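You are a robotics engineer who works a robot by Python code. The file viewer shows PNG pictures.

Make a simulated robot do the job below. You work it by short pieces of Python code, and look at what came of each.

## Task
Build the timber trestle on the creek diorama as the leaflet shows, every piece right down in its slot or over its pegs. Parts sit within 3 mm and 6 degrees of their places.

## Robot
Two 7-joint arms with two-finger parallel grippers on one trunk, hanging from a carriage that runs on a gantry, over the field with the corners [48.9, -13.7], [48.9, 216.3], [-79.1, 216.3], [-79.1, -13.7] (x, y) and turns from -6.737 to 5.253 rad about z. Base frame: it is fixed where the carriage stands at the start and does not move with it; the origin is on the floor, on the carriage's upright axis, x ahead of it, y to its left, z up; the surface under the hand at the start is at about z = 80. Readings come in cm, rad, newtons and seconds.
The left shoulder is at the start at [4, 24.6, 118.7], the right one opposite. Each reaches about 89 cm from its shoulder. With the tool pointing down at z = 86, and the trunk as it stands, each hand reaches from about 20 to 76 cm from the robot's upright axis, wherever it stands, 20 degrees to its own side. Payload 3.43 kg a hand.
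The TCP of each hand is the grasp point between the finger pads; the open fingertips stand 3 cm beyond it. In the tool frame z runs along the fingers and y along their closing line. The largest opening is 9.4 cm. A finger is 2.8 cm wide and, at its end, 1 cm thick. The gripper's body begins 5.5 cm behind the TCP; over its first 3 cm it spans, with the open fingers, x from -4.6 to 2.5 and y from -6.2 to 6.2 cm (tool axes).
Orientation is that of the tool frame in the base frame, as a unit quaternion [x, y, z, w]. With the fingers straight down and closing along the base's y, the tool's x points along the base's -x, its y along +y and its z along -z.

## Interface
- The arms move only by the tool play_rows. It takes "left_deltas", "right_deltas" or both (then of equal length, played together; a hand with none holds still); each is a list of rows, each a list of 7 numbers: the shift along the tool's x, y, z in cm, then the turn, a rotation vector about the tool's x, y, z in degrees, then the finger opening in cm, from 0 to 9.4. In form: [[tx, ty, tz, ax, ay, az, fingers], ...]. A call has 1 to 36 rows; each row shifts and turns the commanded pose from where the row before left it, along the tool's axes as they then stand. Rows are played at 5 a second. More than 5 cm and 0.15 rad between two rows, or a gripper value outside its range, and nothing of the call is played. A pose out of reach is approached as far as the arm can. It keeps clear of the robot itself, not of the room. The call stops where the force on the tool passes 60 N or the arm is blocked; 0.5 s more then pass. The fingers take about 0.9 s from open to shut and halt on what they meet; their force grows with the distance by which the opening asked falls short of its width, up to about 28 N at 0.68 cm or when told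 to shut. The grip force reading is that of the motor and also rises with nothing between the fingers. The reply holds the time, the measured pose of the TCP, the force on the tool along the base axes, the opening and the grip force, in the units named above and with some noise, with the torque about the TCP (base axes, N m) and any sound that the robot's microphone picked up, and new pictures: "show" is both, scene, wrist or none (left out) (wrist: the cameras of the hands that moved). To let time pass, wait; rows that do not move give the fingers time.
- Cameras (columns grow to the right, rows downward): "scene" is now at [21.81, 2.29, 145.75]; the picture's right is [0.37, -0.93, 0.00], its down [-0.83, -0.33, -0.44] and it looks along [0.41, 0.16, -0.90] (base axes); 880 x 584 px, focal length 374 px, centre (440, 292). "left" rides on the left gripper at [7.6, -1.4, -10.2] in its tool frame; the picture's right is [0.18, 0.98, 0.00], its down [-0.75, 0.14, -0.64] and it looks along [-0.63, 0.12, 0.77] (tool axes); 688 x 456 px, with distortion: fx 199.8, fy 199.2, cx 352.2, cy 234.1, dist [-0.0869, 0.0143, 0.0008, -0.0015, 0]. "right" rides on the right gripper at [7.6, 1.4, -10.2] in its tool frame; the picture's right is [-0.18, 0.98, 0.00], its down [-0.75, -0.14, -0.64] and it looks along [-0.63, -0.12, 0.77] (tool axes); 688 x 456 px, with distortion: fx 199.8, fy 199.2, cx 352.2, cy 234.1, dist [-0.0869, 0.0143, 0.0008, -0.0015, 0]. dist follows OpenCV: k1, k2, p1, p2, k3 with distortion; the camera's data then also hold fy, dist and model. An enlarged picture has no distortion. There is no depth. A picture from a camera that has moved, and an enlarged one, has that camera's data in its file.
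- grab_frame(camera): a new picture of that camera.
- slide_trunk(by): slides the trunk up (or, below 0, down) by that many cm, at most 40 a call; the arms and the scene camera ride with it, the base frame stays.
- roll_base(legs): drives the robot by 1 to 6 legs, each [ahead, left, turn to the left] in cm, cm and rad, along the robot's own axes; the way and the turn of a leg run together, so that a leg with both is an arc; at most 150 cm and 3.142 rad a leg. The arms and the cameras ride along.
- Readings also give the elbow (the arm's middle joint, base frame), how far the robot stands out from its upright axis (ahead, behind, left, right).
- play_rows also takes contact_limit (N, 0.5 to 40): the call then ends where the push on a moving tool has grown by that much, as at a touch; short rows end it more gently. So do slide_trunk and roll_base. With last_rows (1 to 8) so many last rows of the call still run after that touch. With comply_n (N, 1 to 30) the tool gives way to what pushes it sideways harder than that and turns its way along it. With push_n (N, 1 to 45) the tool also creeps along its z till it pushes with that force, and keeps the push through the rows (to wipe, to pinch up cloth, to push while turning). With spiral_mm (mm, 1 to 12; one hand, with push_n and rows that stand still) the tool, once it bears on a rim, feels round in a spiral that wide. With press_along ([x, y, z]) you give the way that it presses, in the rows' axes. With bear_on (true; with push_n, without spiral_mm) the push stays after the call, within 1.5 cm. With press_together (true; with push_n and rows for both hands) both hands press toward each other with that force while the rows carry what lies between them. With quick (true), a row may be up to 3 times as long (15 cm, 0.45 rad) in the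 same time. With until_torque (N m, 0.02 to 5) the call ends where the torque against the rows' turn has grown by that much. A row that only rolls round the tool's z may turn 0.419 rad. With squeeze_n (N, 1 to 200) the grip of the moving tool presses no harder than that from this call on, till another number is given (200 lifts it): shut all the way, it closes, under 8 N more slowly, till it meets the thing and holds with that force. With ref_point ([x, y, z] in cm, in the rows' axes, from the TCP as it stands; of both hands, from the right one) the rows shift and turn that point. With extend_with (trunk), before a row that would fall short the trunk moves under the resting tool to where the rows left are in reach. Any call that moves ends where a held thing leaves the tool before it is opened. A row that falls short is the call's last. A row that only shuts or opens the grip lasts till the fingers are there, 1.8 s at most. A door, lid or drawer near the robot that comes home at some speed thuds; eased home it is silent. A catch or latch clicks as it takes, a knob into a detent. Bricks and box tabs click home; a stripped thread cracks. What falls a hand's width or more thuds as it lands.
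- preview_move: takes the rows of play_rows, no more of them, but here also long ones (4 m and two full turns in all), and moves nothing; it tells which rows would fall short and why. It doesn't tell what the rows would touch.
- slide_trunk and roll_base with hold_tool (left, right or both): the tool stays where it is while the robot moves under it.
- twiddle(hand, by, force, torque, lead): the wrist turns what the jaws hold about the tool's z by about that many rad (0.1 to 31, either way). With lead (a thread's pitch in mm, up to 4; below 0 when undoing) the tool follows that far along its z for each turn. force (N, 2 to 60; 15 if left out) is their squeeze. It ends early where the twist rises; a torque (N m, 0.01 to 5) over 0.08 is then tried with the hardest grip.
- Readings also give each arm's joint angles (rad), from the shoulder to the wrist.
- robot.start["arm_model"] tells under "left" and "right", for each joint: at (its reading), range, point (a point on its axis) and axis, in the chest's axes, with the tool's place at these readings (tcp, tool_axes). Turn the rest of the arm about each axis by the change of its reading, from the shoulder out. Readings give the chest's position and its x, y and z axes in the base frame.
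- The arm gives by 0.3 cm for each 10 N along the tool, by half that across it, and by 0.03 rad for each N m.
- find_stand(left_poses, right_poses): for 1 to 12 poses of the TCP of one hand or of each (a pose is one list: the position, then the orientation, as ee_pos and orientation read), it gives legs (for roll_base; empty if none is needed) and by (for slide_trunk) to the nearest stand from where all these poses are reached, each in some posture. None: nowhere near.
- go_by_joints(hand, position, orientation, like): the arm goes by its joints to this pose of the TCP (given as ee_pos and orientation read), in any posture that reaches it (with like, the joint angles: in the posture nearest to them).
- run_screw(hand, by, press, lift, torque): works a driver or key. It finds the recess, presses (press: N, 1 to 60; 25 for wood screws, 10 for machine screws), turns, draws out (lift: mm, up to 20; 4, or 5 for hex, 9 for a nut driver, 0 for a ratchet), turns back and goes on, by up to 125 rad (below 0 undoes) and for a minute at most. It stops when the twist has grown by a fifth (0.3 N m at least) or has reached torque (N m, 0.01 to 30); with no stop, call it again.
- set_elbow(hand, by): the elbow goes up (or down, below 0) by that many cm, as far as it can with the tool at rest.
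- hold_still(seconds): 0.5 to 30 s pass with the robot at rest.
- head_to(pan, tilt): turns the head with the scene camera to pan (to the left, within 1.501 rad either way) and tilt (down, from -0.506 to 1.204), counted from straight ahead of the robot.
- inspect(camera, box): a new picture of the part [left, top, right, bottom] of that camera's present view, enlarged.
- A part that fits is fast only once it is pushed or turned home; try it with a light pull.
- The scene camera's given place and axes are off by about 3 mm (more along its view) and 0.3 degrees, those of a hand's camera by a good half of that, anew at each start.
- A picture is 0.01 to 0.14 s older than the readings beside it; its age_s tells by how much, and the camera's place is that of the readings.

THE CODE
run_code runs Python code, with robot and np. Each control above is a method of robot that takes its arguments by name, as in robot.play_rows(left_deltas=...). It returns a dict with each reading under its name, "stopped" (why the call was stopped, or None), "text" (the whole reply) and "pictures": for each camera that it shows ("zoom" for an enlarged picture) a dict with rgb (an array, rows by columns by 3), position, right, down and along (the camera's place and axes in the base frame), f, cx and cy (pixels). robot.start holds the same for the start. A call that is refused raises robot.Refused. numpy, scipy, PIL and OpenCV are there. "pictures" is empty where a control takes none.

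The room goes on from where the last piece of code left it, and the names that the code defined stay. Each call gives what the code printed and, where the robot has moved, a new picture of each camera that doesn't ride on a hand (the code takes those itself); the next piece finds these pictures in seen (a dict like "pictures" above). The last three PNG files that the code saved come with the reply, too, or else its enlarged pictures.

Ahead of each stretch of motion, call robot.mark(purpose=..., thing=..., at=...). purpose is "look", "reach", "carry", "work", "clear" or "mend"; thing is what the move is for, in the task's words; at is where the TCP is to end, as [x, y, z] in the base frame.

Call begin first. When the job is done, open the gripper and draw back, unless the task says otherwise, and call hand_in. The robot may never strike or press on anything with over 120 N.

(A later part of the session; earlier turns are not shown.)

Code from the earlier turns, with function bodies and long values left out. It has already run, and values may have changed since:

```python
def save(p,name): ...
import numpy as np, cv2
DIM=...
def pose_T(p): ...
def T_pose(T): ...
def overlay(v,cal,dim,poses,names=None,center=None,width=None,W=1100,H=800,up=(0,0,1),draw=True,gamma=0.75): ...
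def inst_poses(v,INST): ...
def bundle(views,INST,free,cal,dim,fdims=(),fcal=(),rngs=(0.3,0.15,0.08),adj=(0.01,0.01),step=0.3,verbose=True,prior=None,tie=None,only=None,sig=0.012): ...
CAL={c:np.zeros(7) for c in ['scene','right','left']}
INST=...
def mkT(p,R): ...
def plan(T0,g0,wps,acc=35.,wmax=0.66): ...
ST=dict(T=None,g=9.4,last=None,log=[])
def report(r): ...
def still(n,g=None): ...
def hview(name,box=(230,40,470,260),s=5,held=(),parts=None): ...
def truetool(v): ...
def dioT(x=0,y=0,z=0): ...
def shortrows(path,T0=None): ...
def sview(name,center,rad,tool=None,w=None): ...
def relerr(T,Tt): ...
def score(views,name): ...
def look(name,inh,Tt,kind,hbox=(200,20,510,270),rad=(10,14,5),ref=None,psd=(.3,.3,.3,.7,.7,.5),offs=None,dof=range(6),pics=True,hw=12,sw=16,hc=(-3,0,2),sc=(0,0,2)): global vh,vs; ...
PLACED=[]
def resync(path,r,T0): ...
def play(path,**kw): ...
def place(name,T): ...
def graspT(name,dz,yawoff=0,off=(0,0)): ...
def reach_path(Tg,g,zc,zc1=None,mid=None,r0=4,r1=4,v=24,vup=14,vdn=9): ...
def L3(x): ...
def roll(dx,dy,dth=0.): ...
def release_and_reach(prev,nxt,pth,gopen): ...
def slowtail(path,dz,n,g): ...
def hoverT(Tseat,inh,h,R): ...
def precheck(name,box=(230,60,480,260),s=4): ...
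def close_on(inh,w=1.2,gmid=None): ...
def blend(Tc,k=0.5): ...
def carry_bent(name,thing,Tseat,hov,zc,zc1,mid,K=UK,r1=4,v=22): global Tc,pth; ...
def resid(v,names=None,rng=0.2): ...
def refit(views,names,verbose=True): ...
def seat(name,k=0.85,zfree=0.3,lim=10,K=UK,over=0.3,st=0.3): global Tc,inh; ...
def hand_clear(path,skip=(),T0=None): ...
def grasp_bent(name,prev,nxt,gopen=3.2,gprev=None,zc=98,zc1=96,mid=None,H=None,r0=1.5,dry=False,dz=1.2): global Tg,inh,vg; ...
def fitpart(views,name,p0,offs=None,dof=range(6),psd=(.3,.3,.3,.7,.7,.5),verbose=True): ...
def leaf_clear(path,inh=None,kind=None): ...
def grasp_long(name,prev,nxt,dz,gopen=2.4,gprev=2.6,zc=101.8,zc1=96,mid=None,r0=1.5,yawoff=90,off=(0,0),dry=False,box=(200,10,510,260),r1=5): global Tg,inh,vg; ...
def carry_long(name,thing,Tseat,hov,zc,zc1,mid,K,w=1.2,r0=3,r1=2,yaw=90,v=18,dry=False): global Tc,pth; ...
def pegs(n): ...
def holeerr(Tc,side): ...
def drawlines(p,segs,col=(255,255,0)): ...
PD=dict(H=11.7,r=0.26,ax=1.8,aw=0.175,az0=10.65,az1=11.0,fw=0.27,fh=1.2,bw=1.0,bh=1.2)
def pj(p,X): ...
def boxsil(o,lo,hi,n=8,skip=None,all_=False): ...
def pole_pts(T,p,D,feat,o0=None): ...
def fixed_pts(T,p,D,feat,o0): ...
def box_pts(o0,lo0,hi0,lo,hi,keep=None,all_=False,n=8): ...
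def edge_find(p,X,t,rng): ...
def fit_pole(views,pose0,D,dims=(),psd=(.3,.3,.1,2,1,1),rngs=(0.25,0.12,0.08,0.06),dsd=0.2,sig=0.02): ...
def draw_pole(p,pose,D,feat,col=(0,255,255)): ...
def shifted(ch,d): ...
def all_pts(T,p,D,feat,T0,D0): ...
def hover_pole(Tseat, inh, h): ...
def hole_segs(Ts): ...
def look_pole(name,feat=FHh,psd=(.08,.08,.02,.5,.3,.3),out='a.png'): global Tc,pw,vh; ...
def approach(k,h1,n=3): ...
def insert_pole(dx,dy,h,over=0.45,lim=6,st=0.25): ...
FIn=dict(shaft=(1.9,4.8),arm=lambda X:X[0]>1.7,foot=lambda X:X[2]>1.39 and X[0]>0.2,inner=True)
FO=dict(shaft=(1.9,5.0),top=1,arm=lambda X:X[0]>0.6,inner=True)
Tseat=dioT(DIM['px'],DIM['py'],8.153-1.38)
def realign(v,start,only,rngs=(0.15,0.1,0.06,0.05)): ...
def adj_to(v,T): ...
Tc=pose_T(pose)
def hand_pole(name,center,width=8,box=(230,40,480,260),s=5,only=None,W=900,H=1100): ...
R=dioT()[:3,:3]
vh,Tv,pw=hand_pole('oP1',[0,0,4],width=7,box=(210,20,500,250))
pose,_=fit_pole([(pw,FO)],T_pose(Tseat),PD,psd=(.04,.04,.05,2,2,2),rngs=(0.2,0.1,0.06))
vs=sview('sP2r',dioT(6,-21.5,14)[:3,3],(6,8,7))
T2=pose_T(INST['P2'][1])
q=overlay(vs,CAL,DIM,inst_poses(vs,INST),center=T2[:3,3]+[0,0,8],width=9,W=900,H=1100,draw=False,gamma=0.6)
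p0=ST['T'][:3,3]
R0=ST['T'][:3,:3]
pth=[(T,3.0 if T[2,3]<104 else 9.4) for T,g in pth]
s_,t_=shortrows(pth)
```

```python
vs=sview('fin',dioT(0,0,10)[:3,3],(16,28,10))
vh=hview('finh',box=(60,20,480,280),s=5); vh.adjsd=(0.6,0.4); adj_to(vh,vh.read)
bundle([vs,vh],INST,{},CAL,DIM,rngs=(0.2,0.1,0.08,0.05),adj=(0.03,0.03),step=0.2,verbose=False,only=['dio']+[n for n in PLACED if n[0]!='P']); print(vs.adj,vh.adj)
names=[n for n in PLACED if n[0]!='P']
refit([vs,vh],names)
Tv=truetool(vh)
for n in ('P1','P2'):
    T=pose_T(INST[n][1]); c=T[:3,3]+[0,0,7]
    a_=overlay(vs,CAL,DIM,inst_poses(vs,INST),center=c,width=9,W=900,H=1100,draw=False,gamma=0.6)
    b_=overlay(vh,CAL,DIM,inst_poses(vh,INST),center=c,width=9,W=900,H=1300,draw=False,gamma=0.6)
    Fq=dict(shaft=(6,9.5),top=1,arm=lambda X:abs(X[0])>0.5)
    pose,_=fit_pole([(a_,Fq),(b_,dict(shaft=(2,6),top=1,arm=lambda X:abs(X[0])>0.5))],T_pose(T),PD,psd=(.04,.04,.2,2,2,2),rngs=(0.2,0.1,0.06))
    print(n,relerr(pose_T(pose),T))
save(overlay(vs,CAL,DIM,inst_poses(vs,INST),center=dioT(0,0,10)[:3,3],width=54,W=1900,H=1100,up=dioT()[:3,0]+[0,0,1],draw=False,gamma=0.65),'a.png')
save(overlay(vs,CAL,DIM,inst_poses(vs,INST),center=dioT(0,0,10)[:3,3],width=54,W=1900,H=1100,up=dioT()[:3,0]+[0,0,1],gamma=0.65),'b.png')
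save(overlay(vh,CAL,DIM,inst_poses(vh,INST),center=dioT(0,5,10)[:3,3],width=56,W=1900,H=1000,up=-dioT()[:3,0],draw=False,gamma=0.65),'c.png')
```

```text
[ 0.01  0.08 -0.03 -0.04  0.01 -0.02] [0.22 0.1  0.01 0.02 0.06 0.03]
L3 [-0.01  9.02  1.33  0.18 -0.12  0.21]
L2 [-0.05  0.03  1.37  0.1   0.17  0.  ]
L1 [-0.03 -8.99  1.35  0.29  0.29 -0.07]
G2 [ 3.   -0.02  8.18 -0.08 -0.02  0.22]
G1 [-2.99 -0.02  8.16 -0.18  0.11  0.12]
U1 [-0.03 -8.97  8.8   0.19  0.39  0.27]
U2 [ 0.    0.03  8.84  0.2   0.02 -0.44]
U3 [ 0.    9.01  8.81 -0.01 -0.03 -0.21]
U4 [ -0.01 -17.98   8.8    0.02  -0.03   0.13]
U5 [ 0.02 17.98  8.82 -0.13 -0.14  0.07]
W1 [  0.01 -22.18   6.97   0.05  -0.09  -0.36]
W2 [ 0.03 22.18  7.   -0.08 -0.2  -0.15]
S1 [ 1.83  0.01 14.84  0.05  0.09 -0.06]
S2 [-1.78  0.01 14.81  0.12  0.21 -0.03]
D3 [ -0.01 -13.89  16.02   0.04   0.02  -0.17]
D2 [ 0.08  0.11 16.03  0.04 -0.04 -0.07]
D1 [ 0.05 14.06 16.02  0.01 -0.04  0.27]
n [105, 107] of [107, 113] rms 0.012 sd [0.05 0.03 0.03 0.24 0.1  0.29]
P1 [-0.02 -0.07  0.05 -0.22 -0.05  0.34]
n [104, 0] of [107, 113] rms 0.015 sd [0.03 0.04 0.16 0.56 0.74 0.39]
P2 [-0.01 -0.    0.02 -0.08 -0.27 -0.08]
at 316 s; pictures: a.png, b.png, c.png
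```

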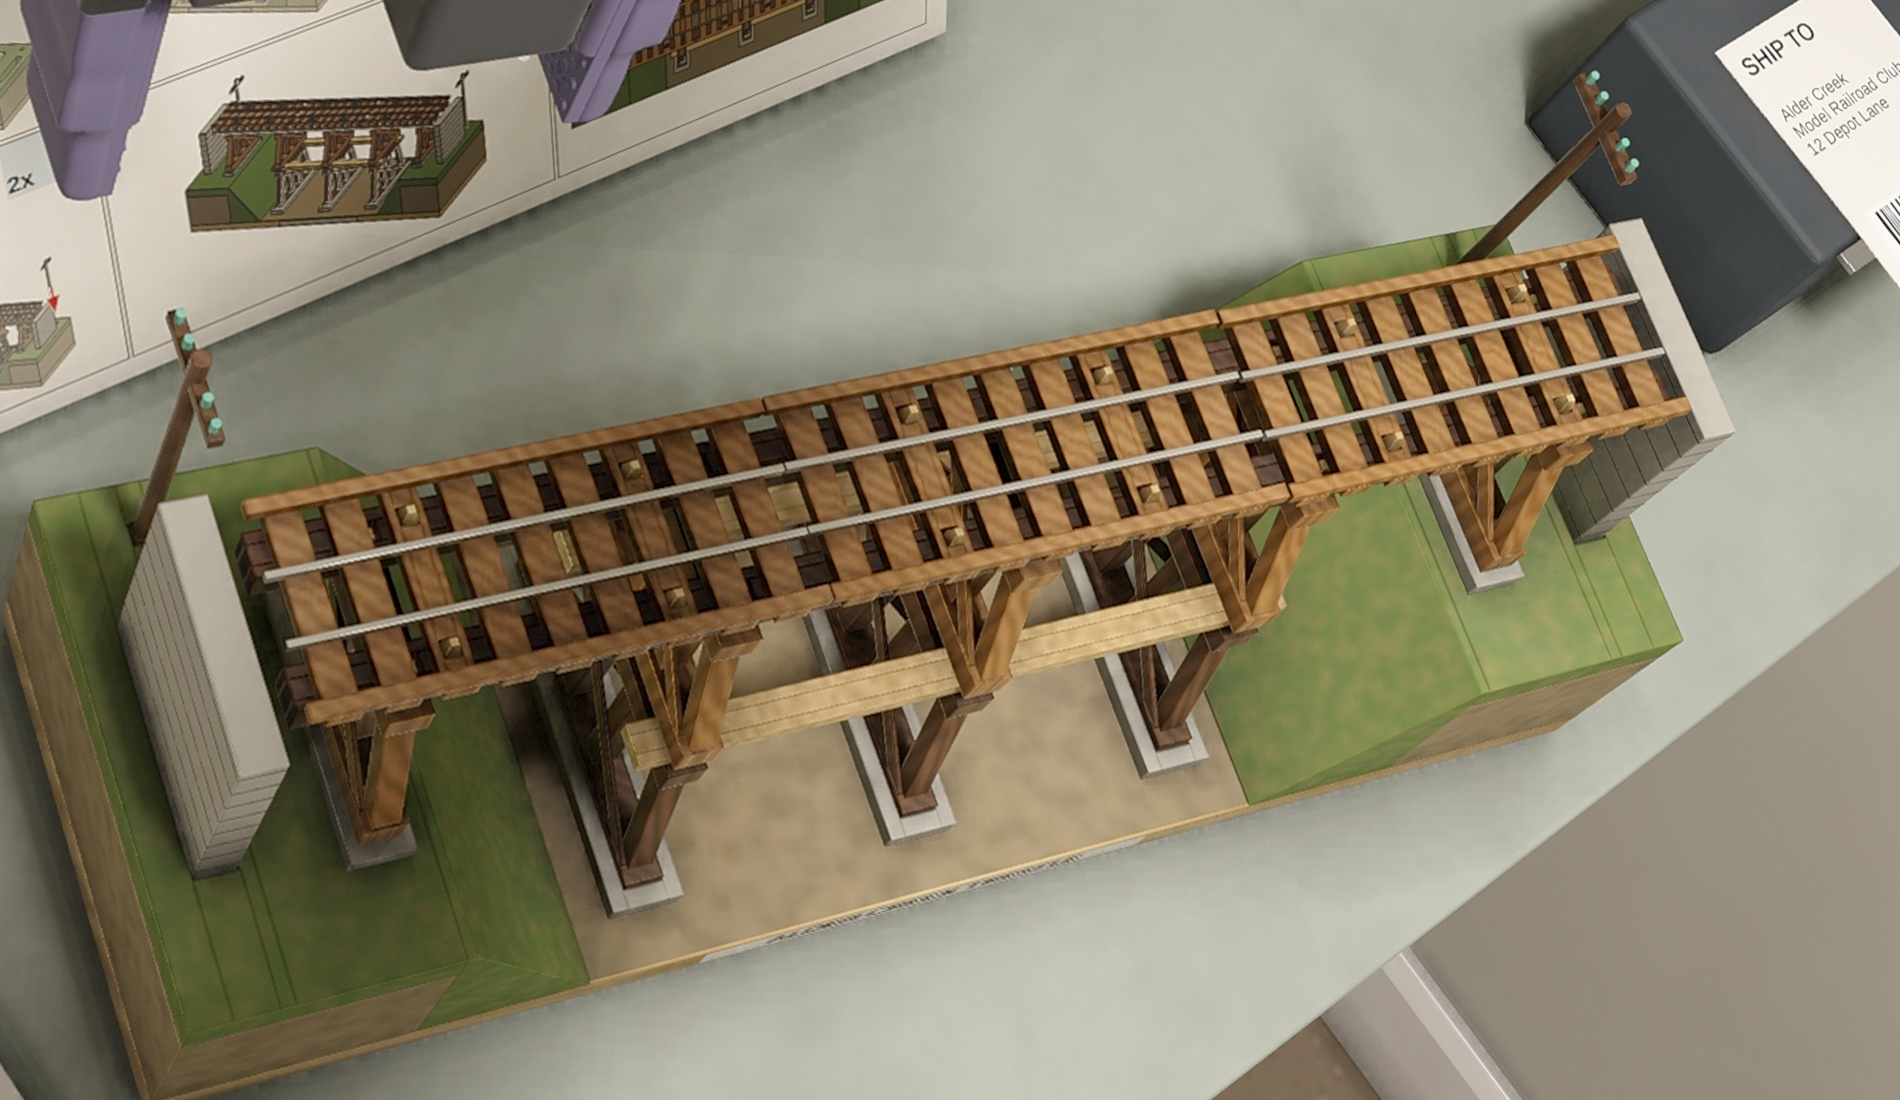

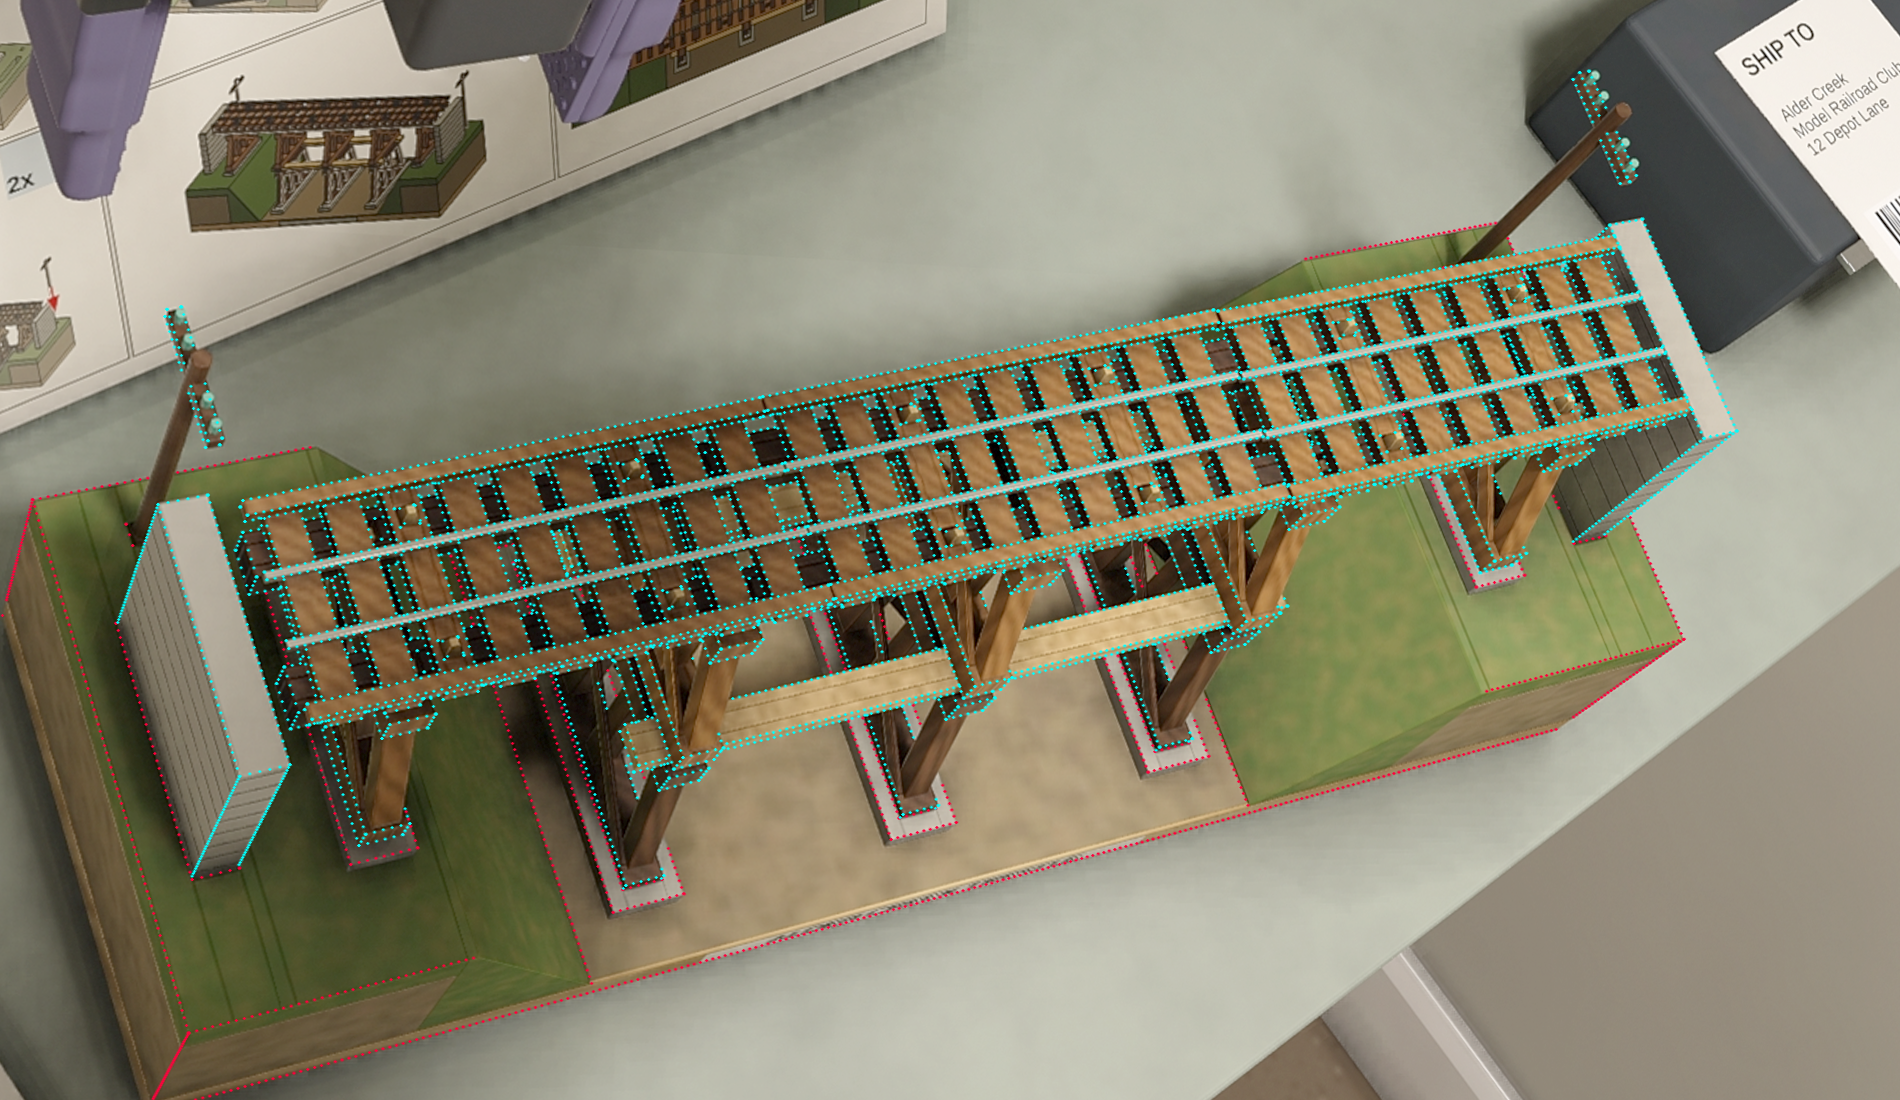

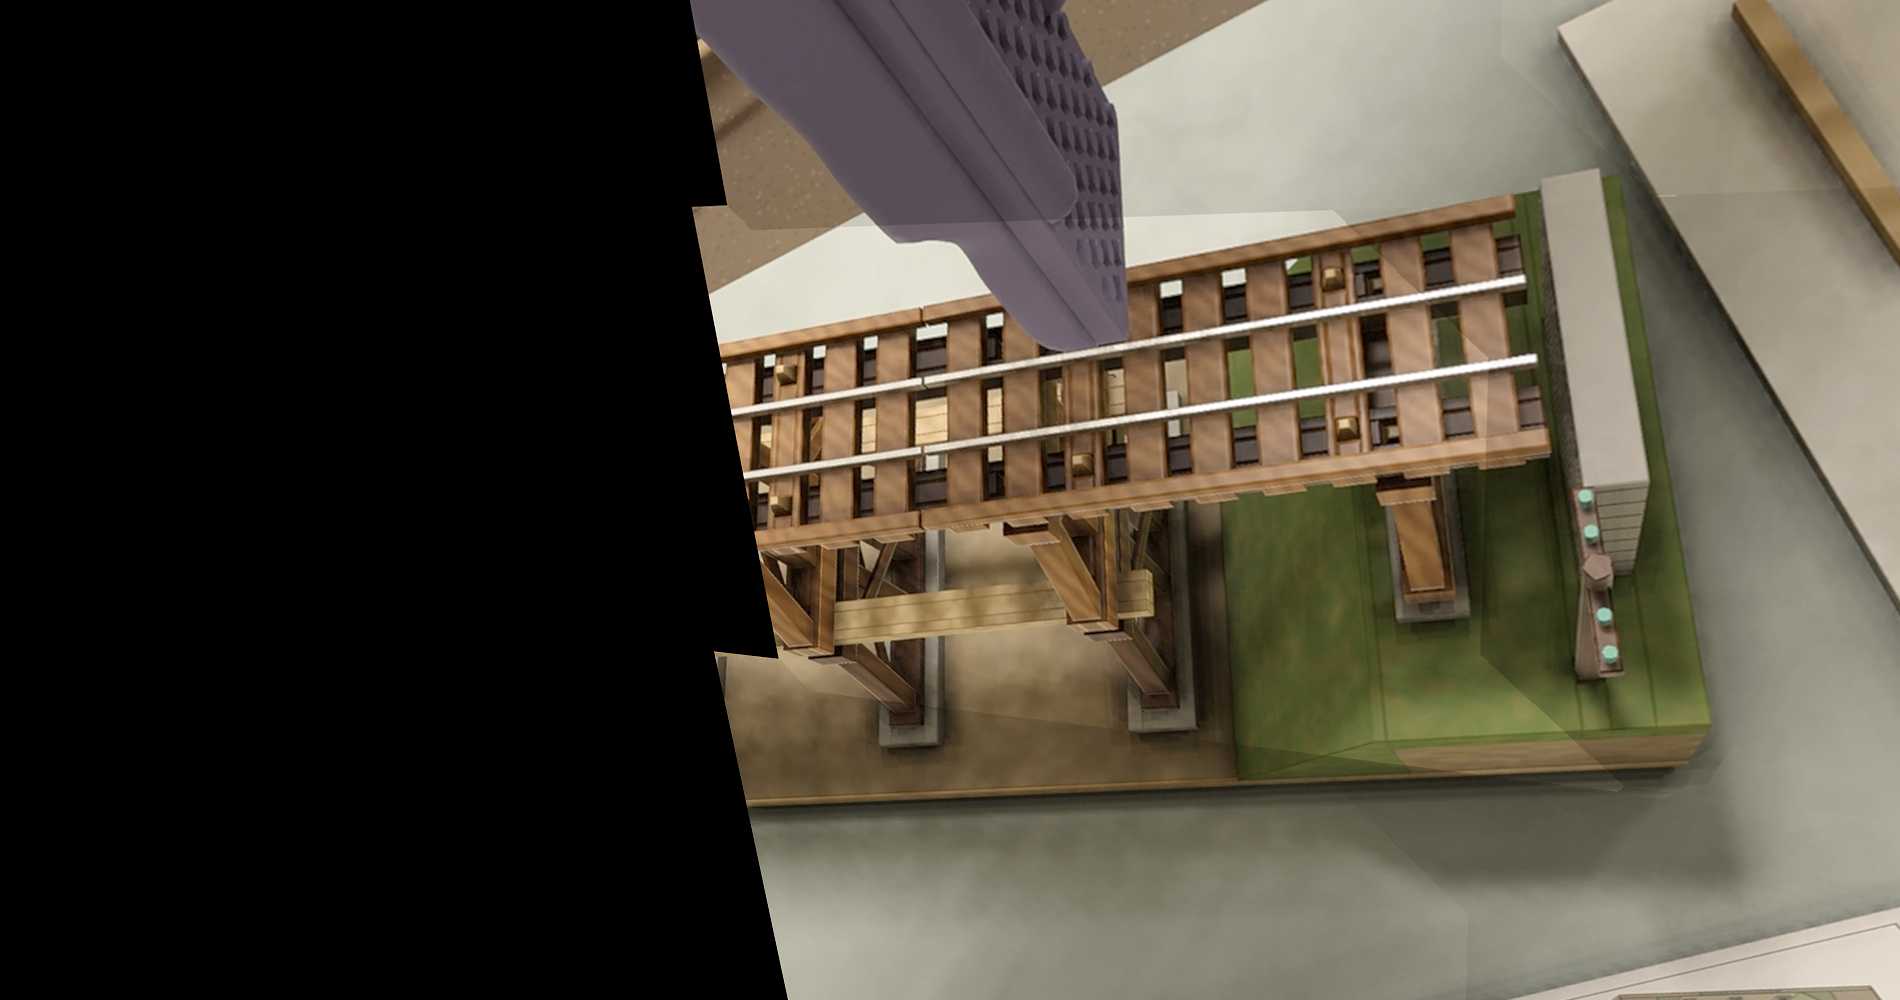

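Request:
hand_in()

```text
Handed in.
```

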